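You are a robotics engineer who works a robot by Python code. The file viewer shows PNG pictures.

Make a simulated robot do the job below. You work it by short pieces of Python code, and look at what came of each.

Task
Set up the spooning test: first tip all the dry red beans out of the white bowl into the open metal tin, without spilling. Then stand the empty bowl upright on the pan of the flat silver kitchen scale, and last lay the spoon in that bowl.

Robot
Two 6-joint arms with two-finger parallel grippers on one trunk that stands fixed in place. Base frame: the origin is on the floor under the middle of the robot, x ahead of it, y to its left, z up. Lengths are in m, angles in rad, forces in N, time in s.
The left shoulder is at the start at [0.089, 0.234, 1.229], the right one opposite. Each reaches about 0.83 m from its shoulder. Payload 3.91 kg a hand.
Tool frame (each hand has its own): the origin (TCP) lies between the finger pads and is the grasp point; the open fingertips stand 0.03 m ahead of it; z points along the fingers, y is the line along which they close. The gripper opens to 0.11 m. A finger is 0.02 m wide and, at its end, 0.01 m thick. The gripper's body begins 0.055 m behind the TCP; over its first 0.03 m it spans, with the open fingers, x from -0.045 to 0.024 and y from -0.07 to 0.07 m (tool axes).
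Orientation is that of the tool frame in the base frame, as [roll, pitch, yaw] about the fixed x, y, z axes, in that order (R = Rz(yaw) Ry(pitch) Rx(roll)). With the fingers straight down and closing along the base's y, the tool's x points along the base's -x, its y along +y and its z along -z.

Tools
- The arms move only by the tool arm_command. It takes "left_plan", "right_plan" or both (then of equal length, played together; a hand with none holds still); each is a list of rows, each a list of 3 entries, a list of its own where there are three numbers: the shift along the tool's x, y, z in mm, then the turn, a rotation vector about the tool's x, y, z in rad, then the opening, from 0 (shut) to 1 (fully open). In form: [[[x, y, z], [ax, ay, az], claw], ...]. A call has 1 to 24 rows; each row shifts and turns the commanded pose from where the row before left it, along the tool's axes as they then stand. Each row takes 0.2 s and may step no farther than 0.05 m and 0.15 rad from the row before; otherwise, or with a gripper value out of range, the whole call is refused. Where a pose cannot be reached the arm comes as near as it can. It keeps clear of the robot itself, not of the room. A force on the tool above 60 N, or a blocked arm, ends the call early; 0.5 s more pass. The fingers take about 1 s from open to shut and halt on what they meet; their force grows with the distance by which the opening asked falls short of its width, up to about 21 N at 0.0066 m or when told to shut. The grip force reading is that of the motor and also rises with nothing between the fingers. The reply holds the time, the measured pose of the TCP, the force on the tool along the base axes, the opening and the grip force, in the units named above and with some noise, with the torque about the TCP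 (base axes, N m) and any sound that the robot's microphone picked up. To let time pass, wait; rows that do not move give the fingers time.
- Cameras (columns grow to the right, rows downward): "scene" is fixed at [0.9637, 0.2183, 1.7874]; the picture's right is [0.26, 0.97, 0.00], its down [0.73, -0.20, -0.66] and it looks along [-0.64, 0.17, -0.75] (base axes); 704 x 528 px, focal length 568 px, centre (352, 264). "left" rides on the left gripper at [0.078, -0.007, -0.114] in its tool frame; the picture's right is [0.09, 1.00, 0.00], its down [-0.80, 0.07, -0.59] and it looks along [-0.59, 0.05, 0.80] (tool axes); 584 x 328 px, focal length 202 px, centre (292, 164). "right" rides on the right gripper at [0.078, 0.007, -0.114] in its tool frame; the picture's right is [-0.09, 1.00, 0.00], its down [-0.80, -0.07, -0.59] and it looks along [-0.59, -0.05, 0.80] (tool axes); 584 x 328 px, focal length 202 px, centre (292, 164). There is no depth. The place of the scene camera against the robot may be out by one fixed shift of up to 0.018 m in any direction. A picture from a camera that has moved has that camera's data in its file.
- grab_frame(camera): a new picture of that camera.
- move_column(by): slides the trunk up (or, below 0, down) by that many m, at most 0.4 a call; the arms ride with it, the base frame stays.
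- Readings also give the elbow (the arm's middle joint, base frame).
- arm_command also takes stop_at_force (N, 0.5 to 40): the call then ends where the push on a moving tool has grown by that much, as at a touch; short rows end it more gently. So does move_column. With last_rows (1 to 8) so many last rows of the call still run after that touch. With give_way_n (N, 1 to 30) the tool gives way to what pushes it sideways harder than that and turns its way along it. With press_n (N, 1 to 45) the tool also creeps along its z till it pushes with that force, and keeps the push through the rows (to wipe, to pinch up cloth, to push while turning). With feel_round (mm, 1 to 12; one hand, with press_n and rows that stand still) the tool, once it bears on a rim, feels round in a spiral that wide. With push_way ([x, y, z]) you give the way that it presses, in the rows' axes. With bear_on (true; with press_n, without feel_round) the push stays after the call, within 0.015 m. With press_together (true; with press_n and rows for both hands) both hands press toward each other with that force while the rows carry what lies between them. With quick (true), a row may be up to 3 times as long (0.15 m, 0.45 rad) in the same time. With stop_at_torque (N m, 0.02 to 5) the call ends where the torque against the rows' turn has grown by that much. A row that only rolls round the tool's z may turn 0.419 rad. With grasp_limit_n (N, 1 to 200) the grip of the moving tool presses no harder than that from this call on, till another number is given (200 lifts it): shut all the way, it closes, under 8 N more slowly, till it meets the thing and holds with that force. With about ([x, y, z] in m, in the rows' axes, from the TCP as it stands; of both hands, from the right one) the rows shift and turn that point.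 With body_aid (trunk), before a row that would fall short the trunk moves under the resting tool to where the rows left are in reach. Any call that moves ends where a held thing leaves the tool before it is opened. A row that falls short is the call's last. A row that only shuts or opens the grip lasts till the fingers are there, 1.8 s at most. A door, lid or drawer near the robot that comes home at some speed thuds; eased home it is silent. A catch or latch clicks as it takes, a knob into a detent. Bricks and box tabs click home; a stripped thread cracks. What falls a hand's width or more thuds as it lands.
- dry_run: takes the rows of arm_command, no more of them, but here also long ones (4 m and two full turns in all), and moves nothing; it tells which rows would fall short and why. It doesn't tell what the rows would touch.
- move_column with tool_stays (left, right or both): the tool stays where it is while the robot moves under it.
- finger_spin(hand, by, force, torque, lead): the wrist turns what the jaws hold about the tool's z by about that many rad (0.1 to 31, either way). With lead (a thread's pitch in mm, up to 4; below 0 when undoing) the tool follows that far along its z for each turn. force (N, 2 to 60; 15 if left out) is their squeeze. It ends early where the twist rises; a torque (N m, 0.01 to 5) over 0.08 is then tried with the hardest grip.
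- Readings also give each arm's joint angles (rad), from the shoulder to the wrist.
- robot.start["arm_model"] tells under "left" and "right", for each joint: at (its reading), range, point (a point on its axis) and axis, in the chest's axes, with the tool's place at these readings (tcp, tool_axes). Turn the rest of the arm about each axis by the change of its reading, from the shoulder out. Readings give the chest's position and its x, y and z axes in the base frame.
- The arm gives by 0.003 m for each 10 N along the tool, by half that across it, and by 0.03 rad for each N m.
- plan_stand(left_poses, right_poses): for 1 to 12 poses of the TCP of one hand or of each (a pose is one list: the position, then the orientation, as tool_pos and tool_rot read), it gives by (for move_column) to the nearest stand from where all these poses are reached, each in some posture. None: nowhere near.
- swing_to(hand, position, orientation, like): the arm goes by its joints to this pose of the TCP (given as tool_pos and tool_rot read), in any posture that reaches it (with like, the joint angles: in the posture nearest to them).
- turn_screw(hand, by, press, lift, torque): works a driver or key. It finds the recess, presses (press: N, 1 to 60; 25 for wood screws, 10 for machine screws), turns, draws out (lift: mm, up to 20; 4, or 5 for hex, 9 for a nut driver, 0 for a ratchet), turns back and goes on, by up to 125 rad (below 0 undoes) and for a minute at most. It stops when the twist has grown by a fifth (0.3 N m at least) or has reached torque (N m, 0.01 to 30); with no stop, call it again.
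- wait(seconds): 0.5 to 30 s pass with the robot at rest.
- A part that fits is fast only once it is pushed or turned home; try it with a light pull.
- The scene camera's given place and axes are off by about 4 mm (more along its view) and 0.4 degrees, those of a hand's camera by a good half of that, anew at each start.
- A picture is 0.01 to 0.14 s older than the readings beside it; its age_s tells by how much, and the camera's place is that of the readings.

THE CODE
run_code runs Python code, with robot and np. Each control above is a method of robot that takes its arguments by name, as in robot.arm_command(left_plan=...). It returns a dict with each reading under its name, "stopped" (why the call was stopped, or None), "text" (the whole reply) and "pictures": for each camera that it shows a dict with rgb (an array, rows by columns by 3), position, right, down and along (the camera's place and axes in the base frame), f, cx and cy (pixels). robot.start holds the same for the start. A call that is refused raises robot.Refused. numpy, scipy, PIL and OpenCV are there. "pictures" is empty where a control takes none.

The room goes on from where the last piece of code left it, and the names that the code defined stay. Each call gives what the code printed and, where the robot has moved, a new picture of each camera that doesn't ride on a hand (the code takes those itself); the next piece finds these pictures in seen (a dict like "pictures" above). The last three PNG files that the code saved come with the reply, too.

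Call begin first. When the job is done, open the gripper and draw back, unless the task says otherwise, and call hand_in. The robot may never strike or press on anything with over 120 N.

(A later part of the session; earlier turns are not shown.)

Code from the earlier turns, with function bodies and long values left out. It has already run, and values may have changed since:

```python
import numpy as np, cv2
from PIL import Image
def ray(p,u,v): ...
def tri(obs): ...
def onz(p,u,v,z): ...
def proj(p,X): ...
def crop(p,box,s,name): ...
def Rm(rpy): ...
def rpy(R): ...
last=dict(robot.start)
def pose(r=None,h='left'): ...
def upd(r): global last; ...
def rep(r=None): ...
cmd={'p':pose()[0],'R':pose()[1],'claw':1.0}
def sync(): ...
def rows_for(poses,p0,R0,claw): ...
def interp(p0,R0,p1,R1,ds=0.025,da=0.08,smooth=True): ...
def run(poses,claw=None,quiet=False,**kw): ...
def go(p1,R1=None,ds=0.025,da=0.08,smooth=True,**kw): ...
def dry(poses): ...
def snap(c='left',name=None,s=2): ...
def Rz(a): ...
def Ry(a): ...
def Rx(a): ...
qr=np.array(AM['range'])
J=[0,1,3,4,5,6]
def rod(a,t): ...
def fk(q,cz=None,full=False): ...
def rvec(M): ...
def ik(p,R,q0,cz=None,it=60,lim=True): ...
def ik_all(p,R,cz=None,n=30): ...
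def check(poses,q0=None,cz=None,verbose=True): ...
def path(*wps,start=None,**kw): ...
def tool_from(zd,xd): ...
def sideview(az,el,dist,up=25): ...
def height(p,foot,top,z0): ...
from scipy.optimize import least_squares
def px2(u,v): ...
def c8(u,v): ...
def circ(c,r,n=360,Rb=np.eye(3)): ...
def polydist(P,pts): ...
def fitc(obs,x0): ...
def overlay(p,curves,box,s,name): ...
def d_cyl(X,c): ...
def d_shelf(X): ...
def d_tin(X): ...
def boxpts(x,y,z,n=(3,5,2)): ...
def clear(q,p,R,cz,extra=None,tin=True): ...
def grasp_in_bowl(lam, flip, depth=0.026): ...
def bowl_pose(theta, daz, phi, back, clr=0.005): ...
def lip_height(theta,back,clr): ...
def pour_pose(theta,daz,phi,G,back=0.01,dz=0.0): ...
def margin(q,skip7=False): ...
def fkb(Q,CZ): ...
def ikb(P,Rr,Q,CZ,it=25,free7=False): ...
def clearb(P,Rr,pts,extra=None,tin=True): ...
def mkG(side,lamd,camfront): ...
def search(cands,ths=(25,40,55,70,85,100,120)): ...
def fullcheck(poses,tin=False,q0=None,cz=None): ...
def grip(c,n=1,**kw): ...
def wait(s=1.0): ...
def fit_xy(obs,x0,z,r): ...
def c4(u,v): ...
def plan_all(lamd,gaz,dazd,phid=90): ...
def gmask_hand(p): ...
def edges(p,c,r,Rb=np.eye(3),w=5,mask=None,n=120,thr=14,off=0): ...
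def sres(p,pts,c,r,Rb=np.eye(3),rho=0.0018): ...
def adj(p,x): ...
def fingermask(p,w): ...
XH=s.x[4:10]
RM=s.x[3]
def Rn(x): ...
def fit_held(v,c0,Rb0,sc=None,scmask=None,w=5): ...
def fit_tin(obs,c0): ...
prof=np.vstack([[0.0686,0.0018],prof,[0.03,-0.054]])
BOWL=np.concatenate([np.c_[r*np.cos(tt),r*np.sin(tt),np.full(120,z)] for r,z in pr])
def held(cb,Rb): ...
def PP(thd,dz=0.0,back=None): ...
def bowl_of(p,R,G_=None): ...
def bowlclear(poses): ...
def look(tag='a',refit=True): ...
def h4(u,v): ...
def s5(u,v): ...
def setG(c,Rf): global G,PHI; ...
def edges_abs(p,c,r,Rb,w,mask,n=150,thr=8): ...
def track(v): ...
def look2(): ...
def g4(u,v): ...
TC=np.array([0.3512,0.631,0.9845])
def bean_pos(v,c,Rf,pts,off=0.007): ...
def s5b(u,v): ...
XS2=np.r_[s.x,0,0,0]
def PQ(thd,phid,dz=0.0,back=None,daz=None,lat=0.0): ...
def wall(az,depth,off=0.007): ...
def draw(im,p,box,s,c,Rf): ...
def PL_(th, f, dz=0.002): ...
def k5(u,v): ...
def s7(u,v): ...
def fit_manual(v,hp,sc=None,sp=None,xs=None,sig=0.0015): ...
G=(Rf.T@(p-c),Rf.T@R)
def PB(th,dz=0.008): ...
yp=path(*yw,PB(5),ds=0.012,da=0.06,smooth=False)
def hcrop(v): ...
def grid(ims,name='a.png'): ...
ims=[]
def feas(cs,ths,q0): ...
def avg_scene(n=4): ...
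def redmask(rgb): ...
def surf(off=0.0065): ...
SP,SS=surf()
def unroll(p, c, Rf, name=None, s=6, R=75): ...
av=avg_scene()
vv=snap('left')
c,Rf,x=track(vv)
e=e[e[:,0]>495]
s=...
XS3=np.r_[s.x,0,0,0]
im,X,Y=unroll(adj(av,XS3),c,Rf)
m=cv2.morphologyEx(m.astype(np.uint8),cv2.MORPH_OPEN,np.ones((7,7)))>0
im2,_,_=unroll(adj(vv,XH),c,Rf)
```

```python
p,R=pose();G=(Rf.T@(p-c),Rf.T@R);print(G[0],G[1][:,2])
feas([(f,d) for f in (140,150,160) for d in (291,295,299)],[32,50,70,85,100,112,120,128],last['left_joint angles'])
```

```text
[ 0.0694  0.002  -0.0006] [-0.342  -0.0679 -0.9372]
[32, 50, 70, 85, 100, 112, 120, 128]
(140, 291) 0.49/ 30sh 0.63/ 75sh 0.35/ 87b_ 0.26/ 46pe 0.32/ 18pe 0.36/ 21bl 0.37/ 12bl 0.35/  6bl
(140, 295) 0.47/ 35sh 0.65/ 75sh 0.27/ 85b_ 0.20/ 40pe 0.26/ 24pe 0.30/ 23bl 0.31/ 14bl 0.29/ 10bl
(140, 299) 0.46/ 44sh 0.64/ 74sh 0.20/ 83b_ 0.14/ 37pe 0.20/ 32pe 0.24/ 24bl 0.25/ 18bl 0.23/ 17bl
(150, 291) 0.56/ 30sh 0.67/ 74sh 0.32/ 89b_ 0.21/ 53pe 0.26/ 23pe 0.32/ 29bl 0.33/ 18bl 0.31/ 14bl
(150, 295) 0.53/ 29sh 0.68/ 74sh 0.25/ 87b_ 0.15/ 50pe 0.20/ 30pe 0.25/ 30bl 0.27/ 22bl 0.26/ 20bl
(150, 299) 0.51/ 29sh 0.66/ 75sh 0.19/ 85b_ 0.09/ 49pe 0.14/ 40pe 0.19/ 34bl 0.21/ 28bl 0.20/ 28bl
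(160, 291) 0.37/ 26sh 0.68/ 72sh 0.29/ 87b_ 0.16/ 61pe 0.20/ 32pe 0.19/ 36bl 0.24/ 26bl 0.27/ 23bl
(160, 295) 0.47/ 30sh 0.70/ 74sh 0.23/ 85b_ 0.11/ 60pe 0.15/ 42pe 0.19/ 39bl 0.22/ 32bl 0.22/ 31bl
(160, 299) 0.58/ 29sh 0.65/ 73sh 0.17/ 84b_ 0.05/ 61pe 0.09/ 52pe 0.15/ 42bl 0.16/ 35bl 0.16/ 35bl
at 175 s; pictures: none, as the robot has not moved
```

```python
DAZ=np.radians(295);PHI=np.radians(155);BACK=0.007;sync()
tr=[PQ(30+4*a**3,78+77*a,0.006,back=0.0+BACK*a*0,daz=300-5*a) for a in np.linspace(0,1,27)]
tr=path(tr[0],ds=0.004,da=0.03,smooth=False)+tr[1:]
t2=[PQ(t,155,0.006*max(0,(50-t)/16),back=BACK*min(1,(t-34)/12)) for t in np.linspace(34,62,24)[1:]]
w,m,qs=fullcheck(tr+t2,tin=True);bowlclear(tr+t2)
d=dry(tr[::4]+t2[::4]+[PP(t) for t in range(66,129,8)])
def view_pour(name='a.png'):
    av=avg_scene(3);vv=snap('left');c,Rf,x=track(vv)
    ps=adj(av,XS3)
    box=(445,205,535,305);s=8
    a=overlay(ps,[circ(c,RM,60,Rf),circ(TC,0.049,50)],box,s,None);a=(255*(a/255)**0.85).astype(np.uint8)
    b=np.array(Image.fromarray(vv['rgb']).crop((330,40,530,240)).resize((800,800),Image.BICUBIC))
    Image.fromarray(np.hstack([a,b])).save(name);return av,vv,c,Rf
if w<1e-3 and 'every row' in d['text']:
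    run(tr);run(t2);wait(0.6);_=view_pour()
```

```text
check: err 0.0000 margin 0.40 elbow z min 1.269 jump 0.09 end q [-0.3   1.19  0.    1.77  0.38 -1.61 -2.21]
   clearance 0.039 shelf at 25 / 51
   bowl clearance tin/green/bottle/blue [0.0068 0.0825 0.0719 0.1796]
every row is in reach
t 182.2 pos [0.2771, 0.7156, 1.0969] rot [-2.937, -0.305, 0.771] F [0.5, 0.1, -3.3] T [0.06, 0.11, 0.0] w 0.0049 g 16.1 stopped None
   q [-0.656, 1.569, 0.0, 1.578, 1.166, -0.852, -2.227] elbow [0.0303, 0.5816, 1.4483] chest [0.005, 0.0059, 1.4392]
   err mm [ 0.0077 -0.7221  0.6187] rad [-0.0002 -0.0057 -0.0004]
t 187.3 pos [0.2939, 0.6789, 1.1139] rot [-2.424, -0.428, 0.587] F [0.1, 0.2, -2.9] T [-0.01, 0.11, 0.02] w 0.0047 g 15.4 stopped None
   q [-0.332, 1.211, 0.0, 1.815, 0.386, -1.616, -2.164] elbow [0.0277, 0.5603, 1.3232] chest [0.0052, 0.0054, 1.4392]
   err mm [-0.0092 -1.358   0.5077] rad [ 0.0048 -0.0052  0.0004]
t 187.9 pos [0.294, 0.6789, 1.1138] rot [-2.427, -0.426, 0.588] F [0.2, -0.1, -1.6] T [-0.04, 0.1, 0.02] w 0.0048 g 16.1 stopped None
   q [-0.328, 1.211, 0.0, 1.813, 0.387, -1.62, -2.169] elbow [0.0284, 0.563, 1.3233] chest [0.0051, 0.0054, 1.4392]
slip deg [-0.2  0.2 -1. ] res 0.23 n 74 tilt 61.6 az 295 lip-tin [-1.1  5.  15.2] clear 0.0086
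at 188 s; pictures: scene, a.png
```

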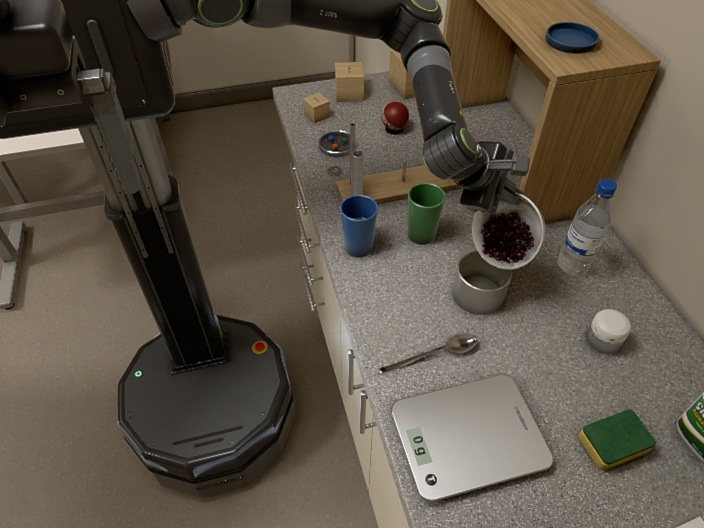

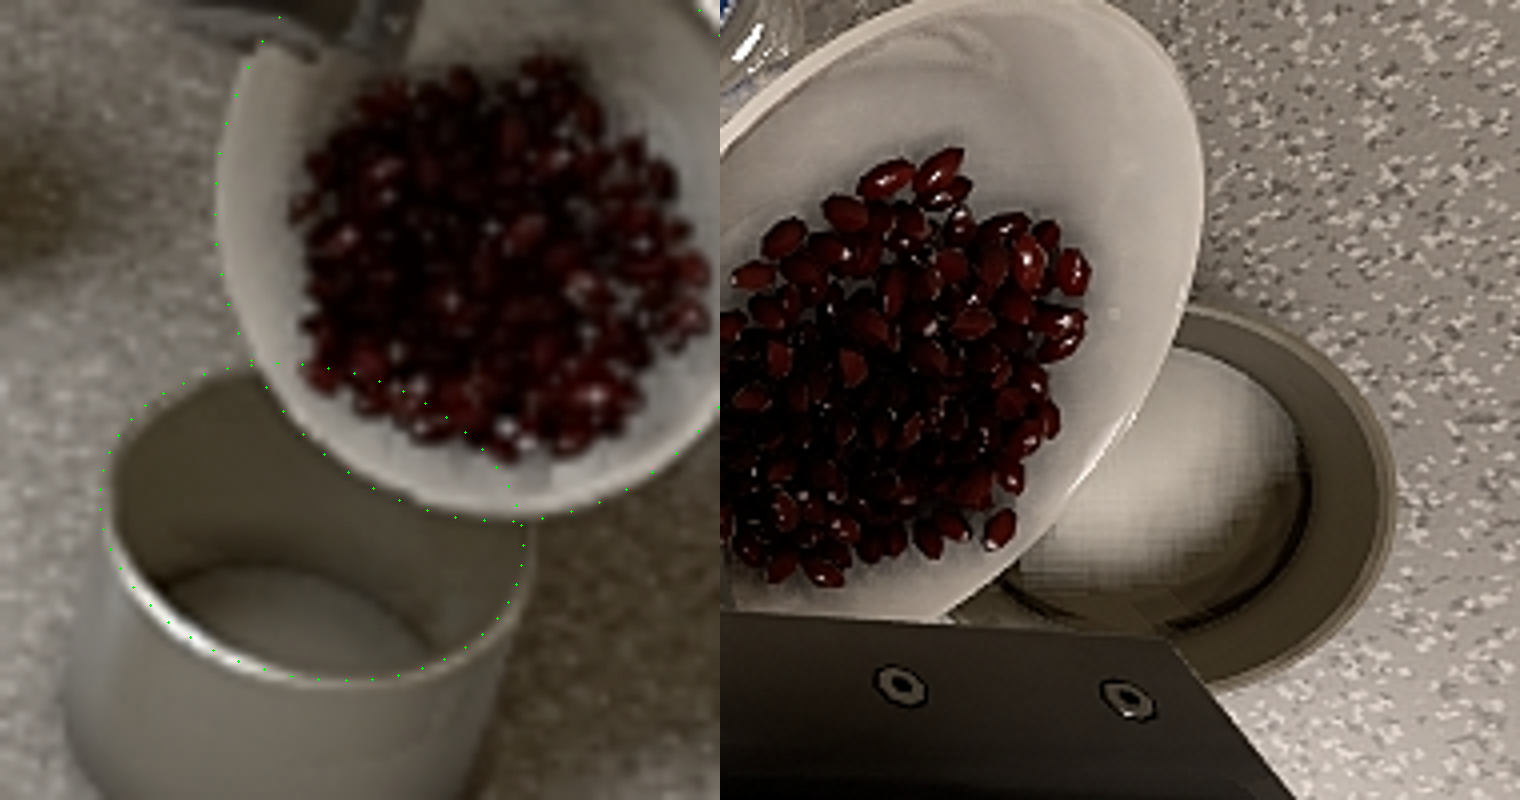

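```python
av,vv,c,Rf=_
def q4(u,v):return (330+(u-720+0.5)/4-0.5,40+(v+0.5)/4-0.5)
tp=[q4(*a) for a in [(1200,307),(1270,332),(1340,380),(1382,440),(1389,490),(1370,560),(1320,625),(1240,678)]]
print('hand',fit_xy([(adj(vv,XH),tp)],TC[:2],0.9845,0.0489),fit_xy([(adj(vv,XH),tp)],TC[:2],0.987,0.0489))
def s8(u,v):return (445+(u+0.5)/8-0.5,205+(v+0.5)/8-0.5)
sp=[s8(*a) for a in [(235,372),(160,408),(112,470),(112,540),(160,612),(240,665),(340,685),(440,668),(510,605),(530,540)]]
print('scene',fit_xy([(adj(av,XS3),sp)],TC[:2],0.9845,0.0489))
def flat(p,c,Rf,s=7):
    # picture of the bowl's inside: across = lateral place over the tin, down = way along the bowl toward the lip
    d=np.array([np.cos(DAZ),np.sin(DAZ),0]);l=np.array([-d[1],d[0],0])
    lb=Rf.T@l;lb[2]=0;lb/=np.linalg.norm(lb);fb=np.array([lb[1],-lb[0],0]);fb*=np.sign((Rf@fb)[2]*-1)
    lats=np.arange(-62,62,1/s)/1000;ss=np.arange(-75,8,1/s)/1000;W=np.full((len(ss),len(lats),3),np.nan);off=(c-TC)@l
    for j,la in enumerate(lats):
        a=la-off
        if abs(a)>0.063:continue
        fw=np.linspace(-0.03,np.sqrt(0.066**2-a*a),200);r=np.hypot(fw,a);z=np.interp(r,SP[::-1,0],SP[::-1,1])
        arc=np.r_[0,np.cumsum(np.hypot(np.diff(fw),np.diff(z)))];arc-=np.interp(0.0,z[60:],arc[60:])
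        W[:,j]=(np.interp(ss,arc,fw,left=np.nan,right=np.nan)[:,None]*fb+a*lb+np.interp(ss,arc,z)[:,None]*np.array([0,0,1.]))
    uv=np.nan_to_num(proj(p,W@Rf.T+c),nan=-10).astype(np.float32)
    im=cv2.remap(p['rgb'],uv[...,0],uv[...,1],cv2.INTER_CUBIC);im=(255*(im/255)**0.8).astype(np.uint8)
    for la in (-47,-40,0,40,47):
        x=int((la+62)*s);im[::3,x]=(0,255,0) if abs(la)==47 else (255,255,0)
    for k in (0,-10,-20):im[int((k+75)*s),::3]=(0,255,255)
    return im
Image.fromarray(np.hstack([flat(adj(vv,XH),c,Rf,6),flat(adj(av,XS3),c,Rf,6)])).save('a.png')
```

```text
hand (array([0.3557, 0.6286]), np.float64(0.7998800993576411)) (array([0.3552, 0.6289]), np.float64(0.874683341653814))
scene (array([0.3529, 0.6319]), np.float64(0.2427081165855547))
at 188 s; pictures: a.png
```

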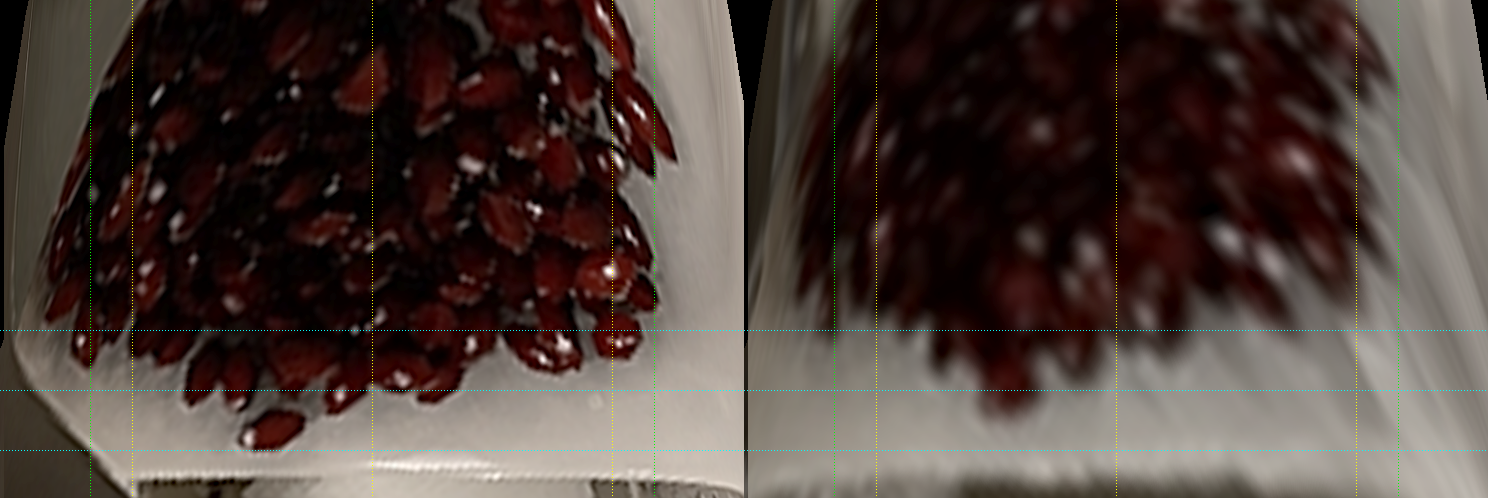

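```python
TC=np.array([0.354,0.6305,0.9845]);BACK=0.005;LAT=0.003
def step(th0,th1,f0=155,f1=None,lat0=None,lat1=None,dz=0.0,rate=0.6):
    f1=f0 if f1 is None else f1;lat0=LAT if lat0 is None else lat0;lat1=lat0 if lat1 is None else lat1
    n=max(2,int(np.ceil(max(abs(th1-th0)/rate,abs(f1-f0)/1.2,abs(lat1-lat0)/0.0015))))
    pp=[PQ(th0+(th1-th0)*a,f0+(f1-f0)*a,dz,lat=lat0+(lat1-lat0)*a) for a in np.linspace(0,1,n+1)]
    pre=path(pp[0],ds=0.0015,da=0.02,smooth=False) if np.linalg.norm(pp[0][0]-cmd['p'])>0.0003 else []
    r=run(pre+pp[1:],quiet=True)
    if r['stopped'] or 'sound' in r['text'].lower():rep(r)
    vv=snap('left');c,Rf,x=track(vv);return vv,c,Rf
ims=[]
for a,b in [(62,65),(65,68),(68,71),(71,73)]:
    vv,c,Rf=step(a,b);ims.append(flat(adj(vv,XH),c,Rf,6))
grid(ims);rep()
```

```text
slip deg [-0.  -0.6 -0.1] res 0.19 n 74 tilt 64.5 az 296 lip-tin [ 2.5  3.6 11.9] clear 0.0081
slip deg [-0.4 -0.2 -0.7] res 0.23 n 72 tilt 67.3 az 295 lip-tin [ 2.1  4.1 11.6] clear 0.0094
slip deg [-0.  -0.3 -1.4] res 0.22 n 73 tilt 70.7 az 296 lip-tin [3.  4.6 8.9] clear 0.0087
slip deg [ 0.4 -0.4 -1.3] res 0.24 n 70 tilt 72.9 az 296 lip-tin [2.3 4.8 7.7] clear 0.0089
t 195.2 pos [0.3101, 0.656, 1.1163] rot [-2.216, -0.447, 0.498] F [-0.4, -1.0, -2.7] T [-0.02, 0.08, 0.01] w 0.0047 g 16.0 stopped None
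   q [-0.192, 0.983, 0.0, 1.824, 0.0, -1.834, -2.368] elbow [0.0466, 0.5261, 1.2451] chest [0.0058, 0.0045, 1.4399]
at 195 s; pictures: scene, a.png
```

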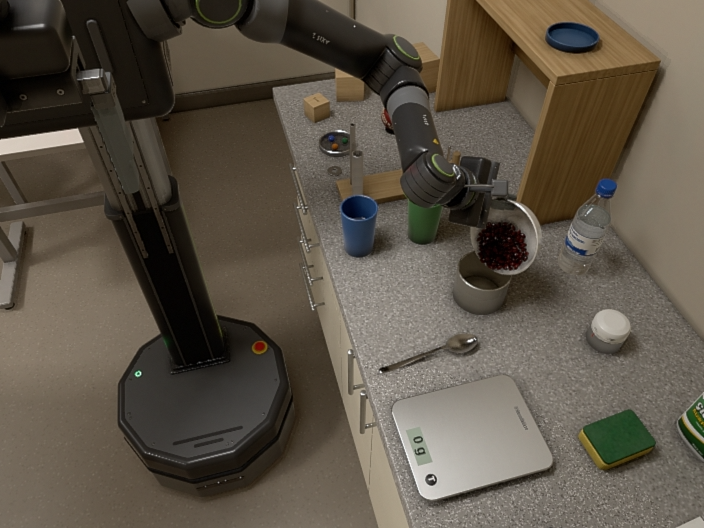

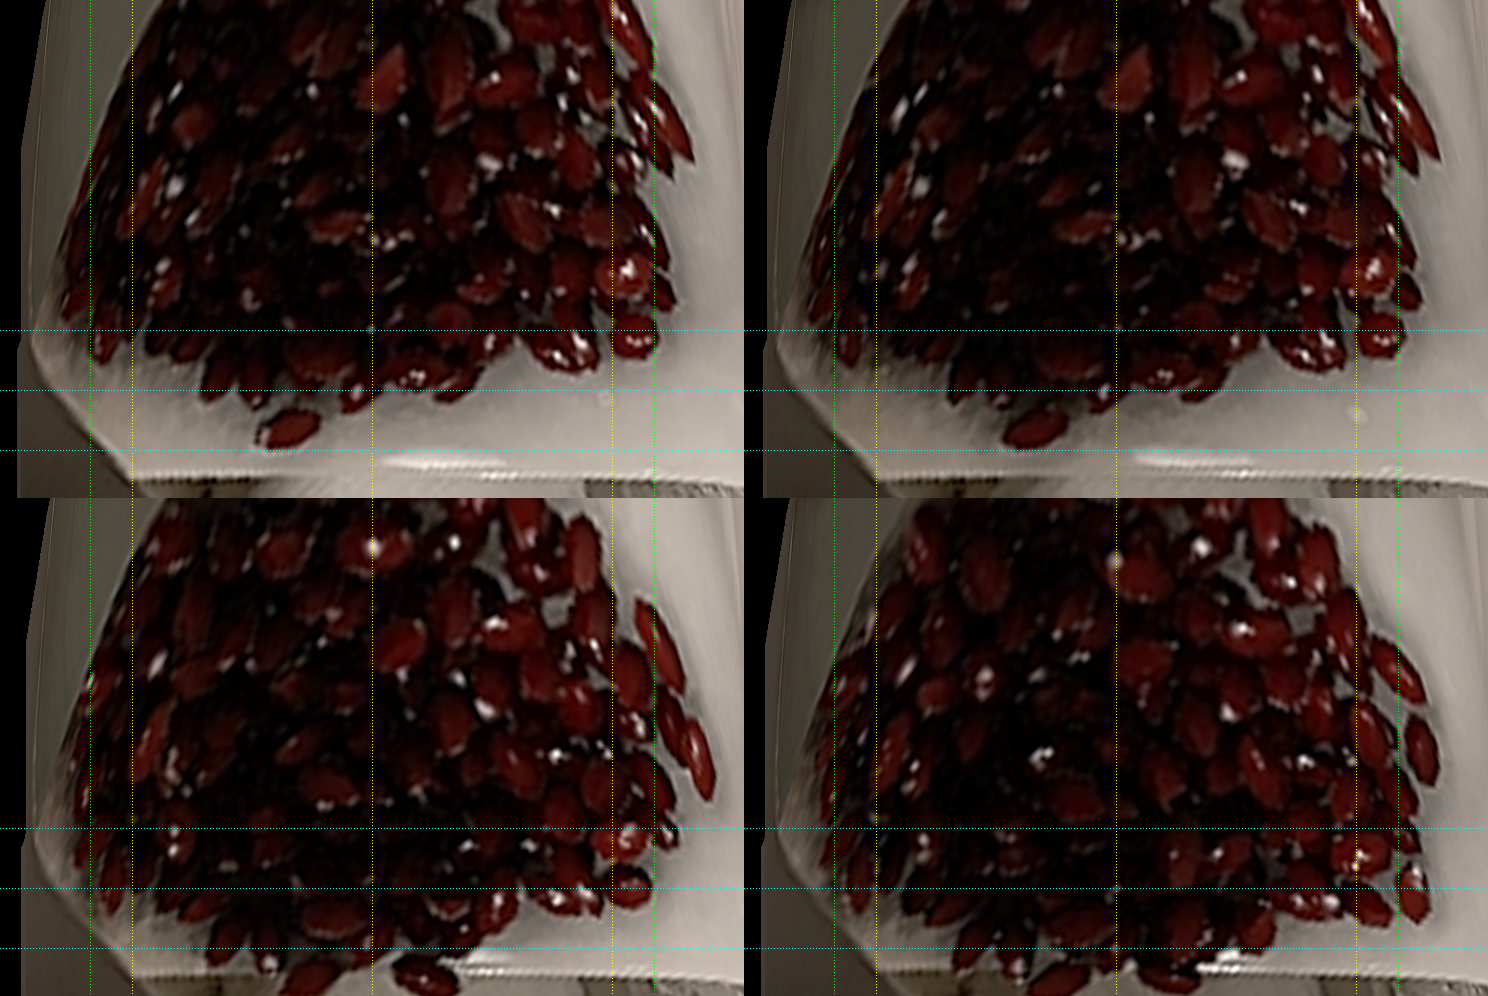

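```python
def raw(v,box=(330,40,516,230),s=4):
    return np.array(Image.fromarray(v['rgb']).crop(box).resize(((box[2]-box[0])*s,(box[3]-box[1])*s),Image.BICUBIC).point(lambda a:255*(a/255)**0.8))
def flat2(p,c,Rf,s=6):
    im=flat(p,c,Rf,s);return im
r0=raw(vv)
vv,c,Rf=step(73,74,lat0=0.003,lat1=0.001,dz=-0.002);LAT=0.001;f1=flat(adj(vv,XH),c,Rf,6)
vv,c,Rf=step(74,75,dz=-0.002);f2=flat(adj(vv,XH),c,Rf,6)
grid([f1,f2],'a.png');grid([r0,raw(vv)],'b.png');rep()
```

```text
slip deg [-0.4 -0.3 -0.5] res 0.24 n 74 tilt 73.3 az 295 lip-tin [1.5 3.9 5.8] clear 0.0079
slip deg [-0.3  0.5 -2. ] res 0.21 n 72 tilt 74.5 az 295 lip-tin [1.9 4.4 5.9] clear 0.0085
t 197.0 pos [0.3102, 0.6531, 1.1157] rot [-2.176, -0.445, 0.482] F [-0.1, 0.6, -3.2] T [-0.07, 0.05, -0.05] w 0.0047 g 15.7 stopped None
   q [-0.178, 0.944, 0.0, 1.82, -0.072, -1.854, -2.407] elbow [0.0506, 0.5185, 1.238] chest [0.0061, 0.0043, 1.4399]
at 197 s; pictures: scene, a.png, b.png
```

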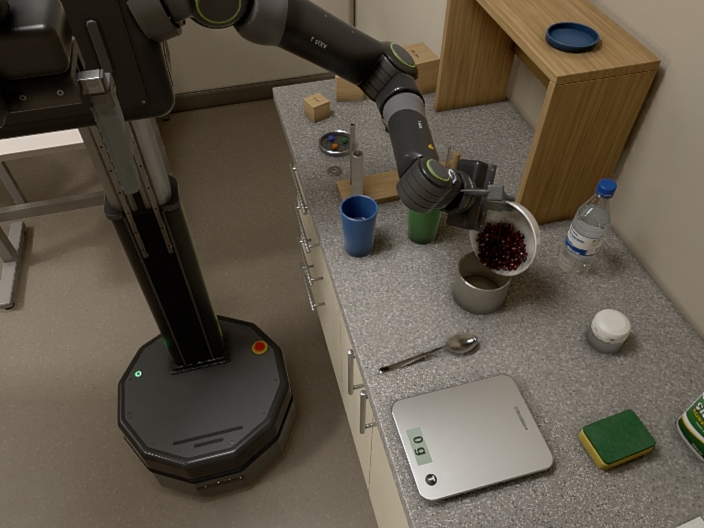

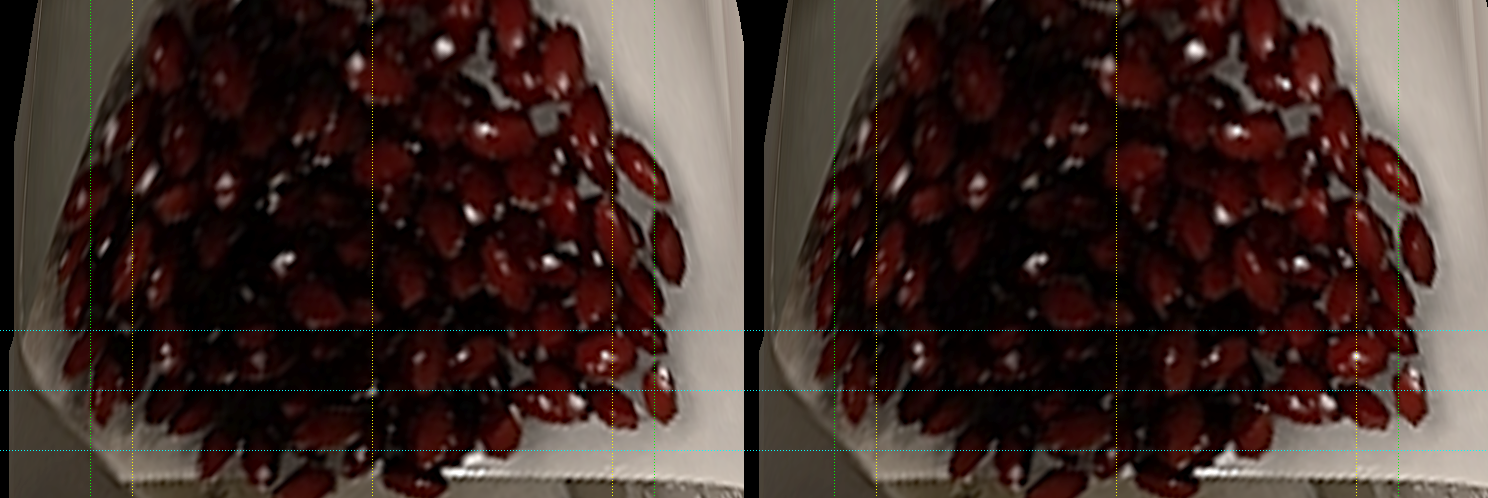

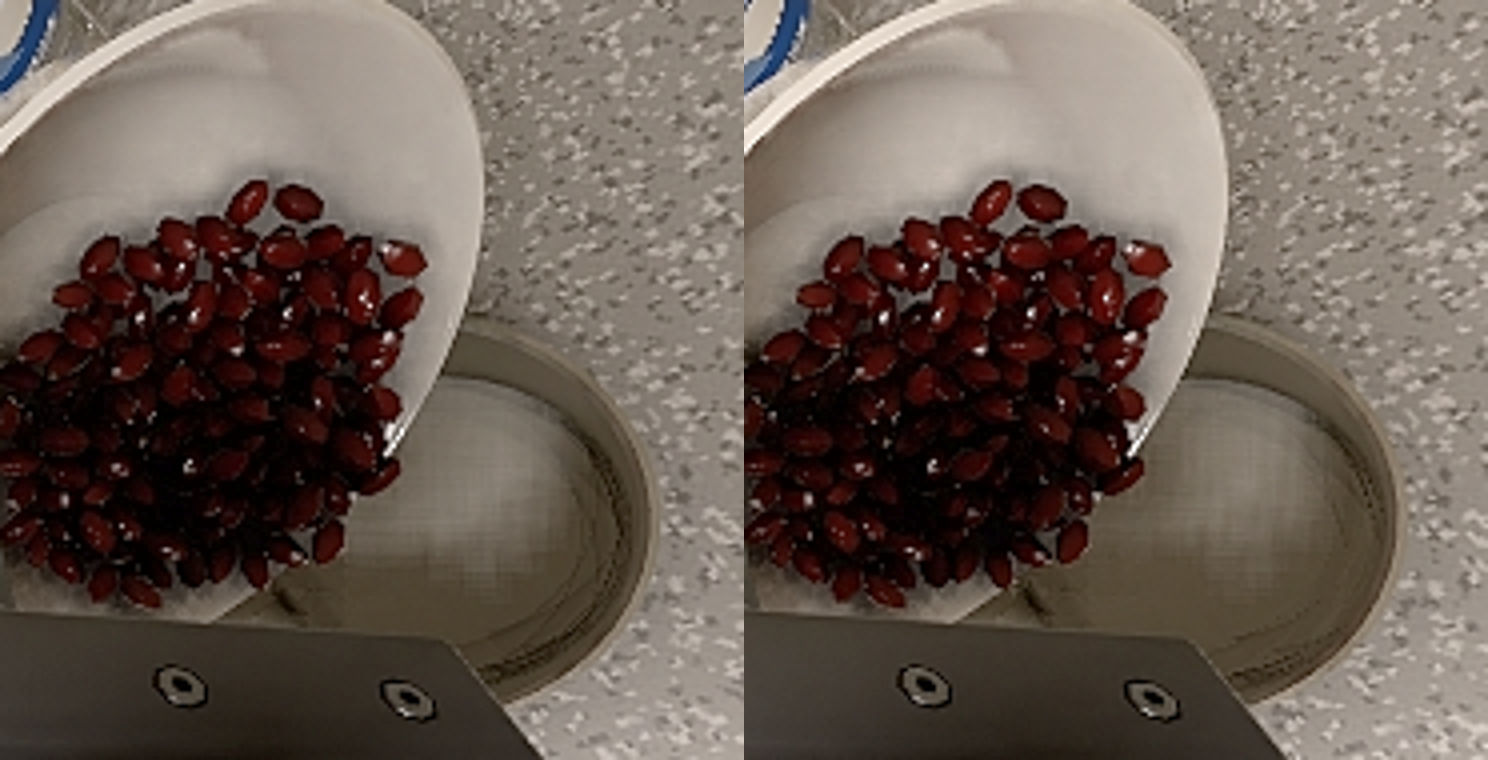

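```python
def moved(v0,v1):
    a=redmask(v0['rgb'][40:200,300:470]);b=redmask(v1['rgb'][40:200,300:470])
    a=cv2.morphologyEx(a.astype(np.uint8),cv2.MORPH_CLOSE,np.ones((5,5)));b=cv2.morphologyEx(b.astype(np.uint8),cv2.MORPH_CLOSE,np.ones((5,5)))
    g0=cv2.GaussianBlur(v0['rgb'][40:200,300:470,1].astype(float),(0,0),1)<35;g1=cv2.GaussianBlur(v1['rgb'][40:200,300:470,1].astype(float),(0,0),1)<35
    return int((a!=b).sum()),int((g0!=g1).sum())
th=75;v0=vv
while th<82:
    vv,c,Rf=step(th,th+1,dz=-0.002);th+=1;m=moved(v0,vv);print(th,m)
    if m[1]>350:break
wait(0.6);vv=snap('left');c,Rf,x=track(vv)
grid([flat(adj(vv,XH),c,Rf,6)],'a.png');grid([raw(v0),raw(vv)],'b.png')
```

```text
slip deg [ 0.   0.5 -2.8] res 0.23 n 70 tilt 75.9 az 295 lip-tin [1.9 5.9 5.3] clear 0.008
76 (149, 388)
t 198.5 pos [0.3113, 0.6507, 1.1148] rot [-2.152, -0.448, 0.472] F [-0.1, 1.3, -1.9] T [-0.07, 0.07, -0.04] w 0.0047 g 15.4 stopped None
   q [-0.168, 0.92, 0.0, 1.817, -0.12, -1.862, -2.428] elbow [0.048, 0.5137, 1.2275] chest [0.0059, 0.0043, 1.4399]
slip deg [ 1.2  0.5 -1.6] res 0.36 n 68 tilt 77.2 az 296 lip-tin [1.3 6.8 1.9] clear 0.0053
at 198 s; pictures: scene, a.png, b.png
```

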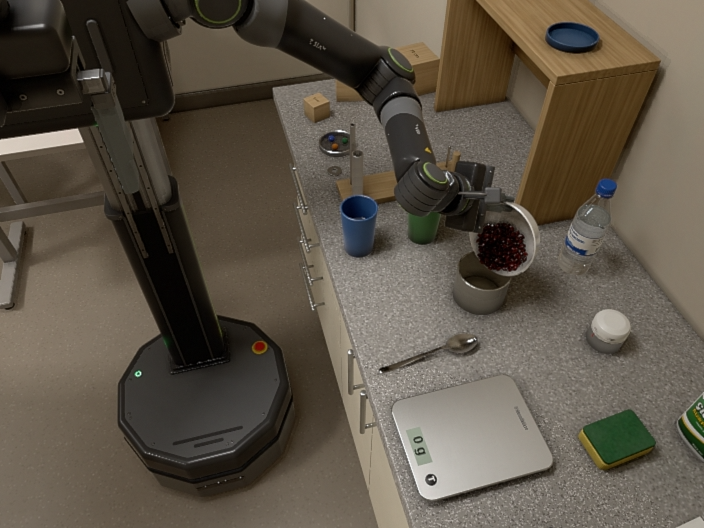

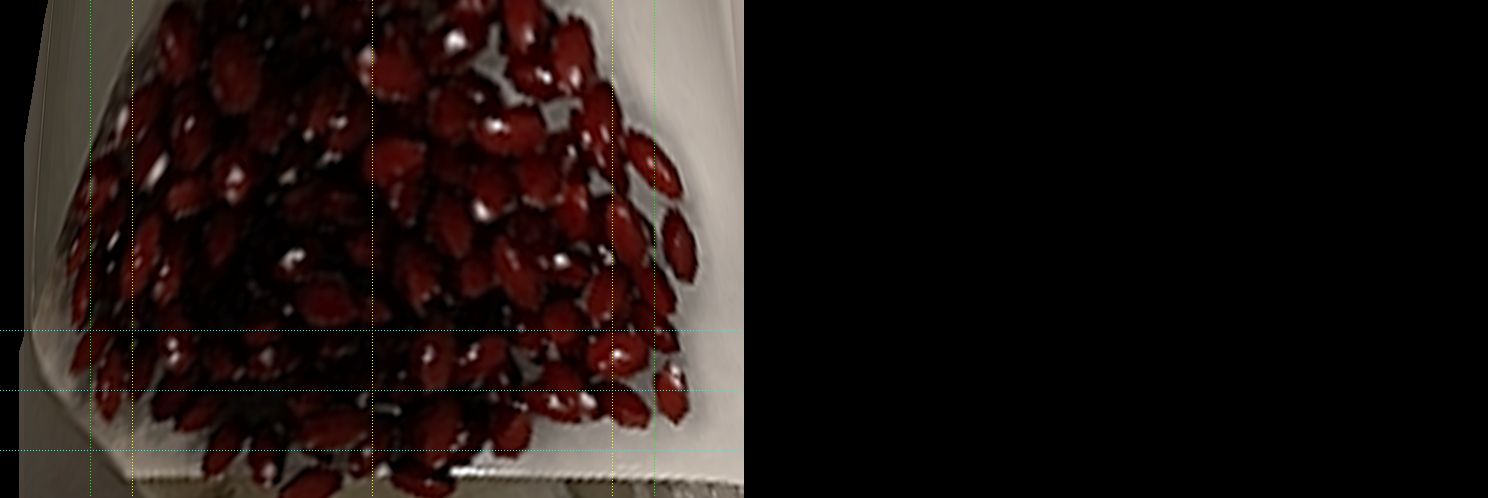

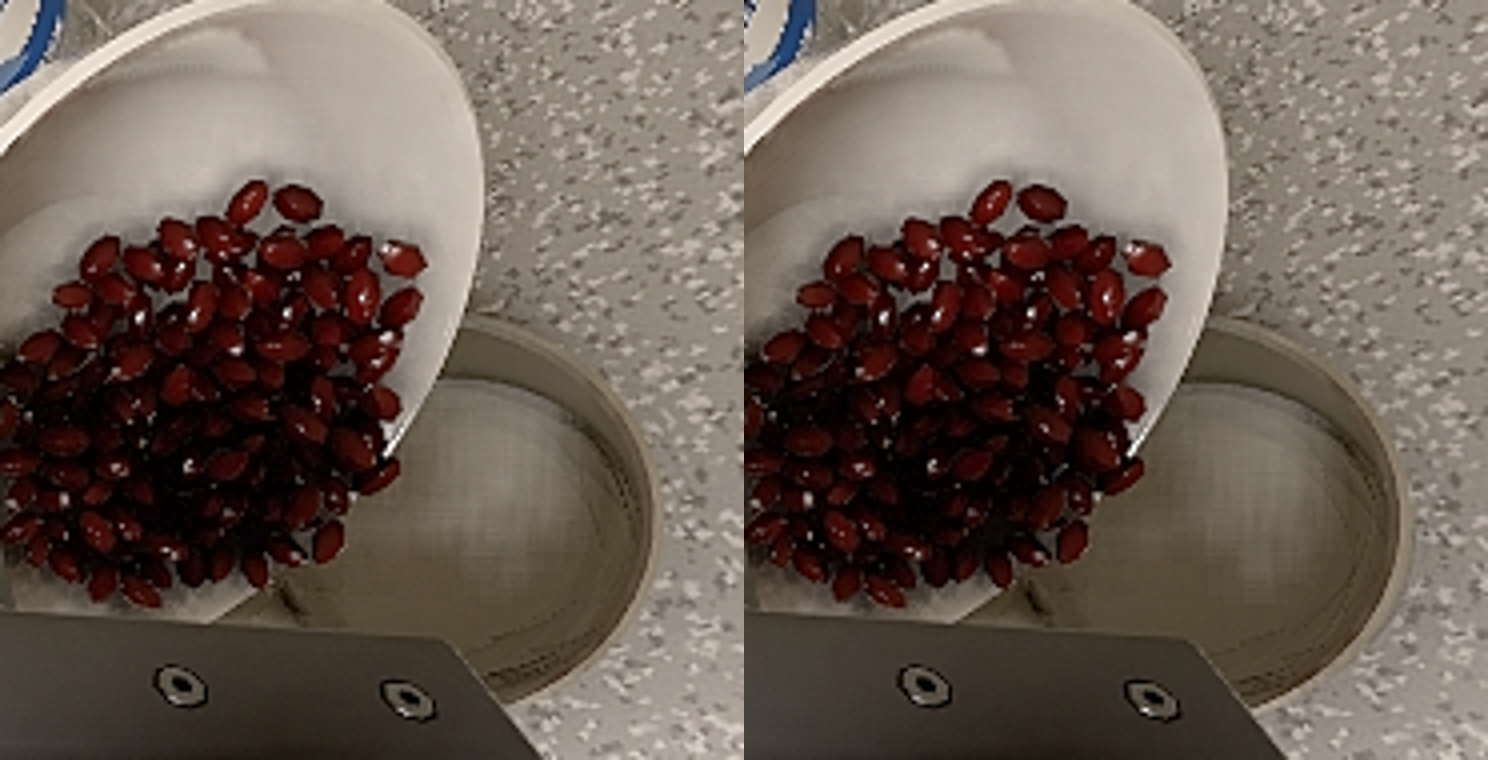

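```python
def modelpose():
    return bowl_of(*pose())
def step(th0,th1,f0=155,f1=None,lat0=None,lat1=None,dz=0.0,rate=0.6):
    f1=f0 if f1 is None else f1;lat0=LAT if lat0 is None else lat0;lat1=lat0 if lat1 is None else lat1
    n=max(2,int(np.ceil(max(abs(th1-th0)/rate,abs(f1-f0)/1.2,abs(lat1-lat0)/0.0015))))
    pp=[PQ(th0+(th1-th0)*a,f0+(f1-f0)*a,dz,lat=lat0+(lat1-lat0)*a) for a in np.linspace(0,1,n+1)]
    pre=path(pp[0],ds=0.0015,da=0.02,smooth=False) if np.linalg.norm(pp[0][0]-cmd['p'])>0.0003 else []
    r=run(pre+pp[1:],quiet=True)
    if r['stopped'] or 'sound' in r['text'].lower():rep(r)
    vv=snap('left');c,Rf=modelpose();return vv,c,Rf
v0=vv;log=[]
while th<84:
    vp=vv;vv,c,Rf=step(th,th+1,dz=-0.002);th+=1;m=moved(vp,vv);print(th,m,moved(v0,vv))
    if m[0]>300:break
f1=flat(adj(vv,XH),c,Rf,6);r1=raw(vv)
wait(0.6);vv=snap('left');c,Rf=modelpose()
grid([f1,flat(adj(vv,XH),c,Rf,6)],'a.png');grid([r1,raw(vv)],'b.png')
```

```text
77 (242, 247) (242, 247)
78 (204, 375) (194, 282)
79 (204, 214) (290, 324)
80 (272, 276) (220, 354)
81 (251, 164) (367, 404)
82 (1714, 2076) (1675, 1964)
t 204.3 pos [0.3177, 0.6385, 1.113] rot [-2.043, -0.452, 0.426] F [0.5, 0.2, -2.7] T [-0.06, 0.08, -0.01] w 0.0047 g 16.0 stopped None
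   q [-0.133, 0.813, 0.0, 1.801, -0.332, -1.89, -2.524] elbow [0.0568, 0.4897, 1.2002] chest [0.006, 0.0042, 1.4399]
at 204 s; pictures: scene, a.png, b.png
```

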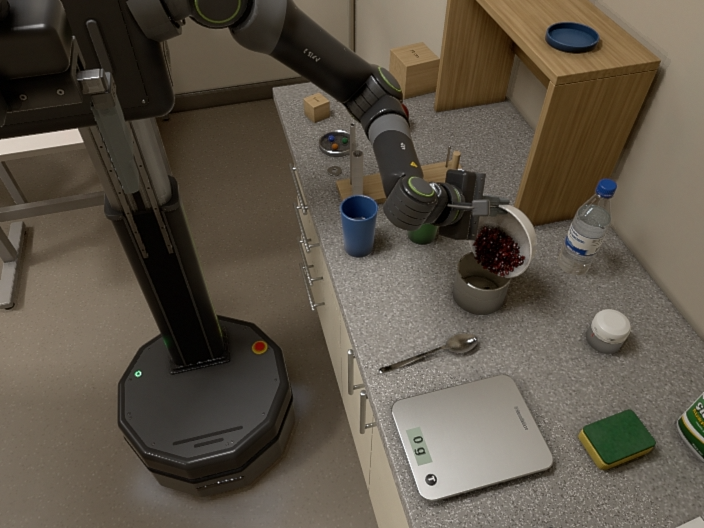

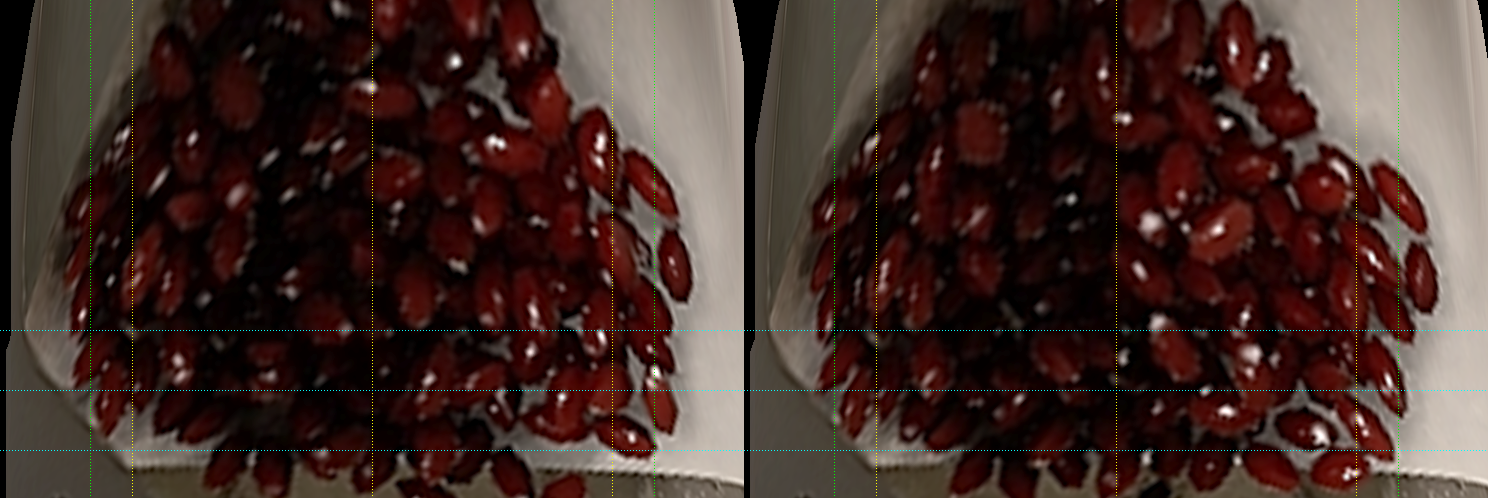

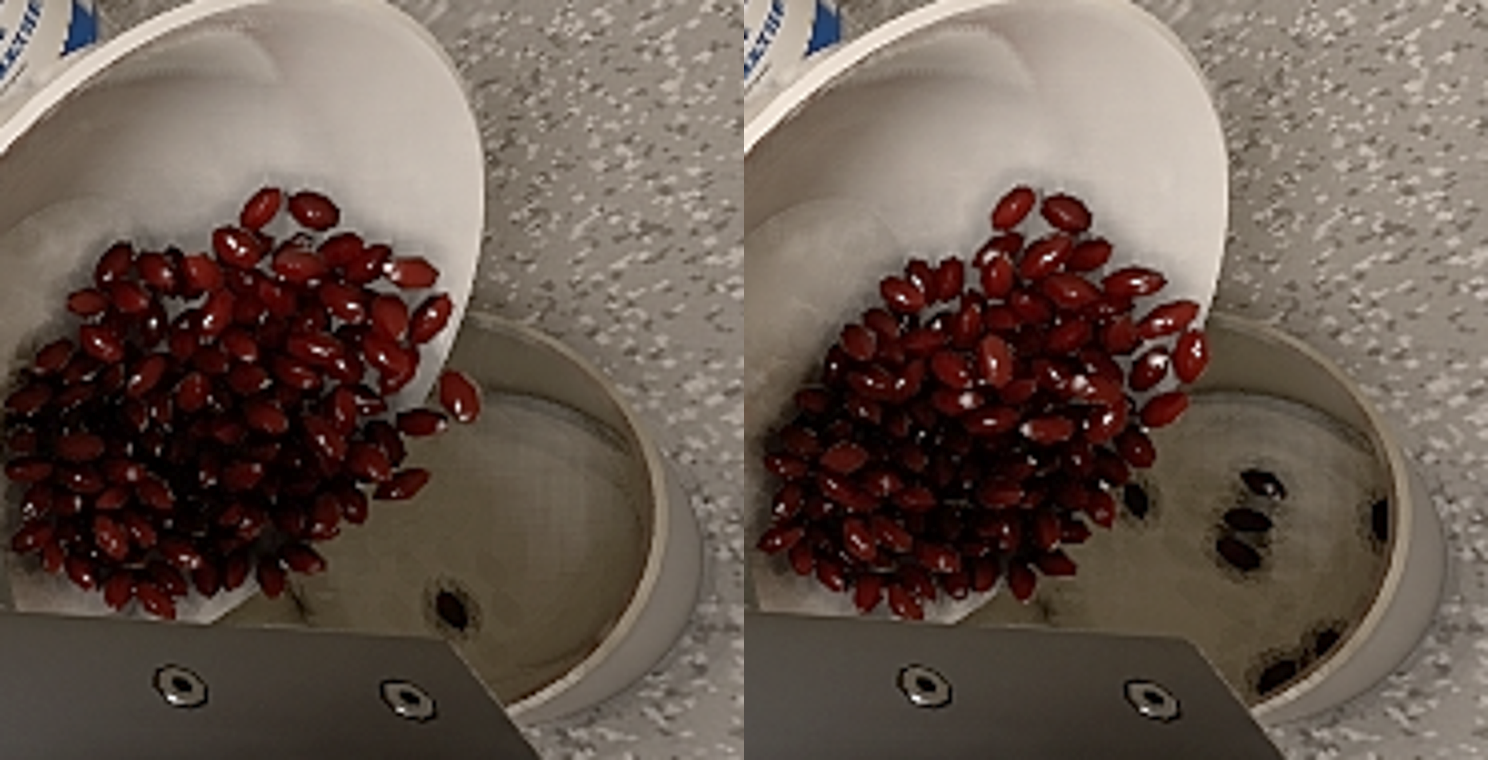

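```python
def r4(u,v):return (330+(u-744+0.5)/4-0.5,40+(v+0.5)/4-0.5)
tp=[r4(*a) for a in [(1215,320),(1280,337),(1340,385),(1380,450),(1397,520),(1387,590),(1355,648),(1310,688),(1270,710)]]
for z in (0.9845,0.987):print('hand',z,fit_xy([(adj(vv,XH),tp)],TC[:2],z,0.0489))
print(fitc([(adj(vv,XH),tp)],[*TC,0.0489]))
av=avg_scene(4);ps=adj(av,XS3)
a=overlay(ps,[circ(c,RM,60,Rf),circ(TC,0.049,50)],(440,195,550,320),8,None);Image.fromarray((255*(a/255)**0.8).astype(np.uint8)).save('a.png')
overlay(adj(vv,XH),[circ(c,RM,90,Rf),circ(TC,0.0489,90)],(330,20,530,230),5,'b.png')
Image.fromarray(np.hstack([flat(adj(vv,XH),c,Rf,6),flat(ps,c,Rf,6)])).save('c.png')
```

```text
hand 0.9845 (array([0.3546, 0.628 ]), np.float64(1.0282068938280216))
hand 0.987 (array([0.3545, 0.6276]), np.float64(0.8834438914716656))
(array([0.174 , 0.8659, 0.1602, 0.2466]), np.float64(0.5580617665601538))
at 204 s; pictures: a.png, b.png, c.png
```

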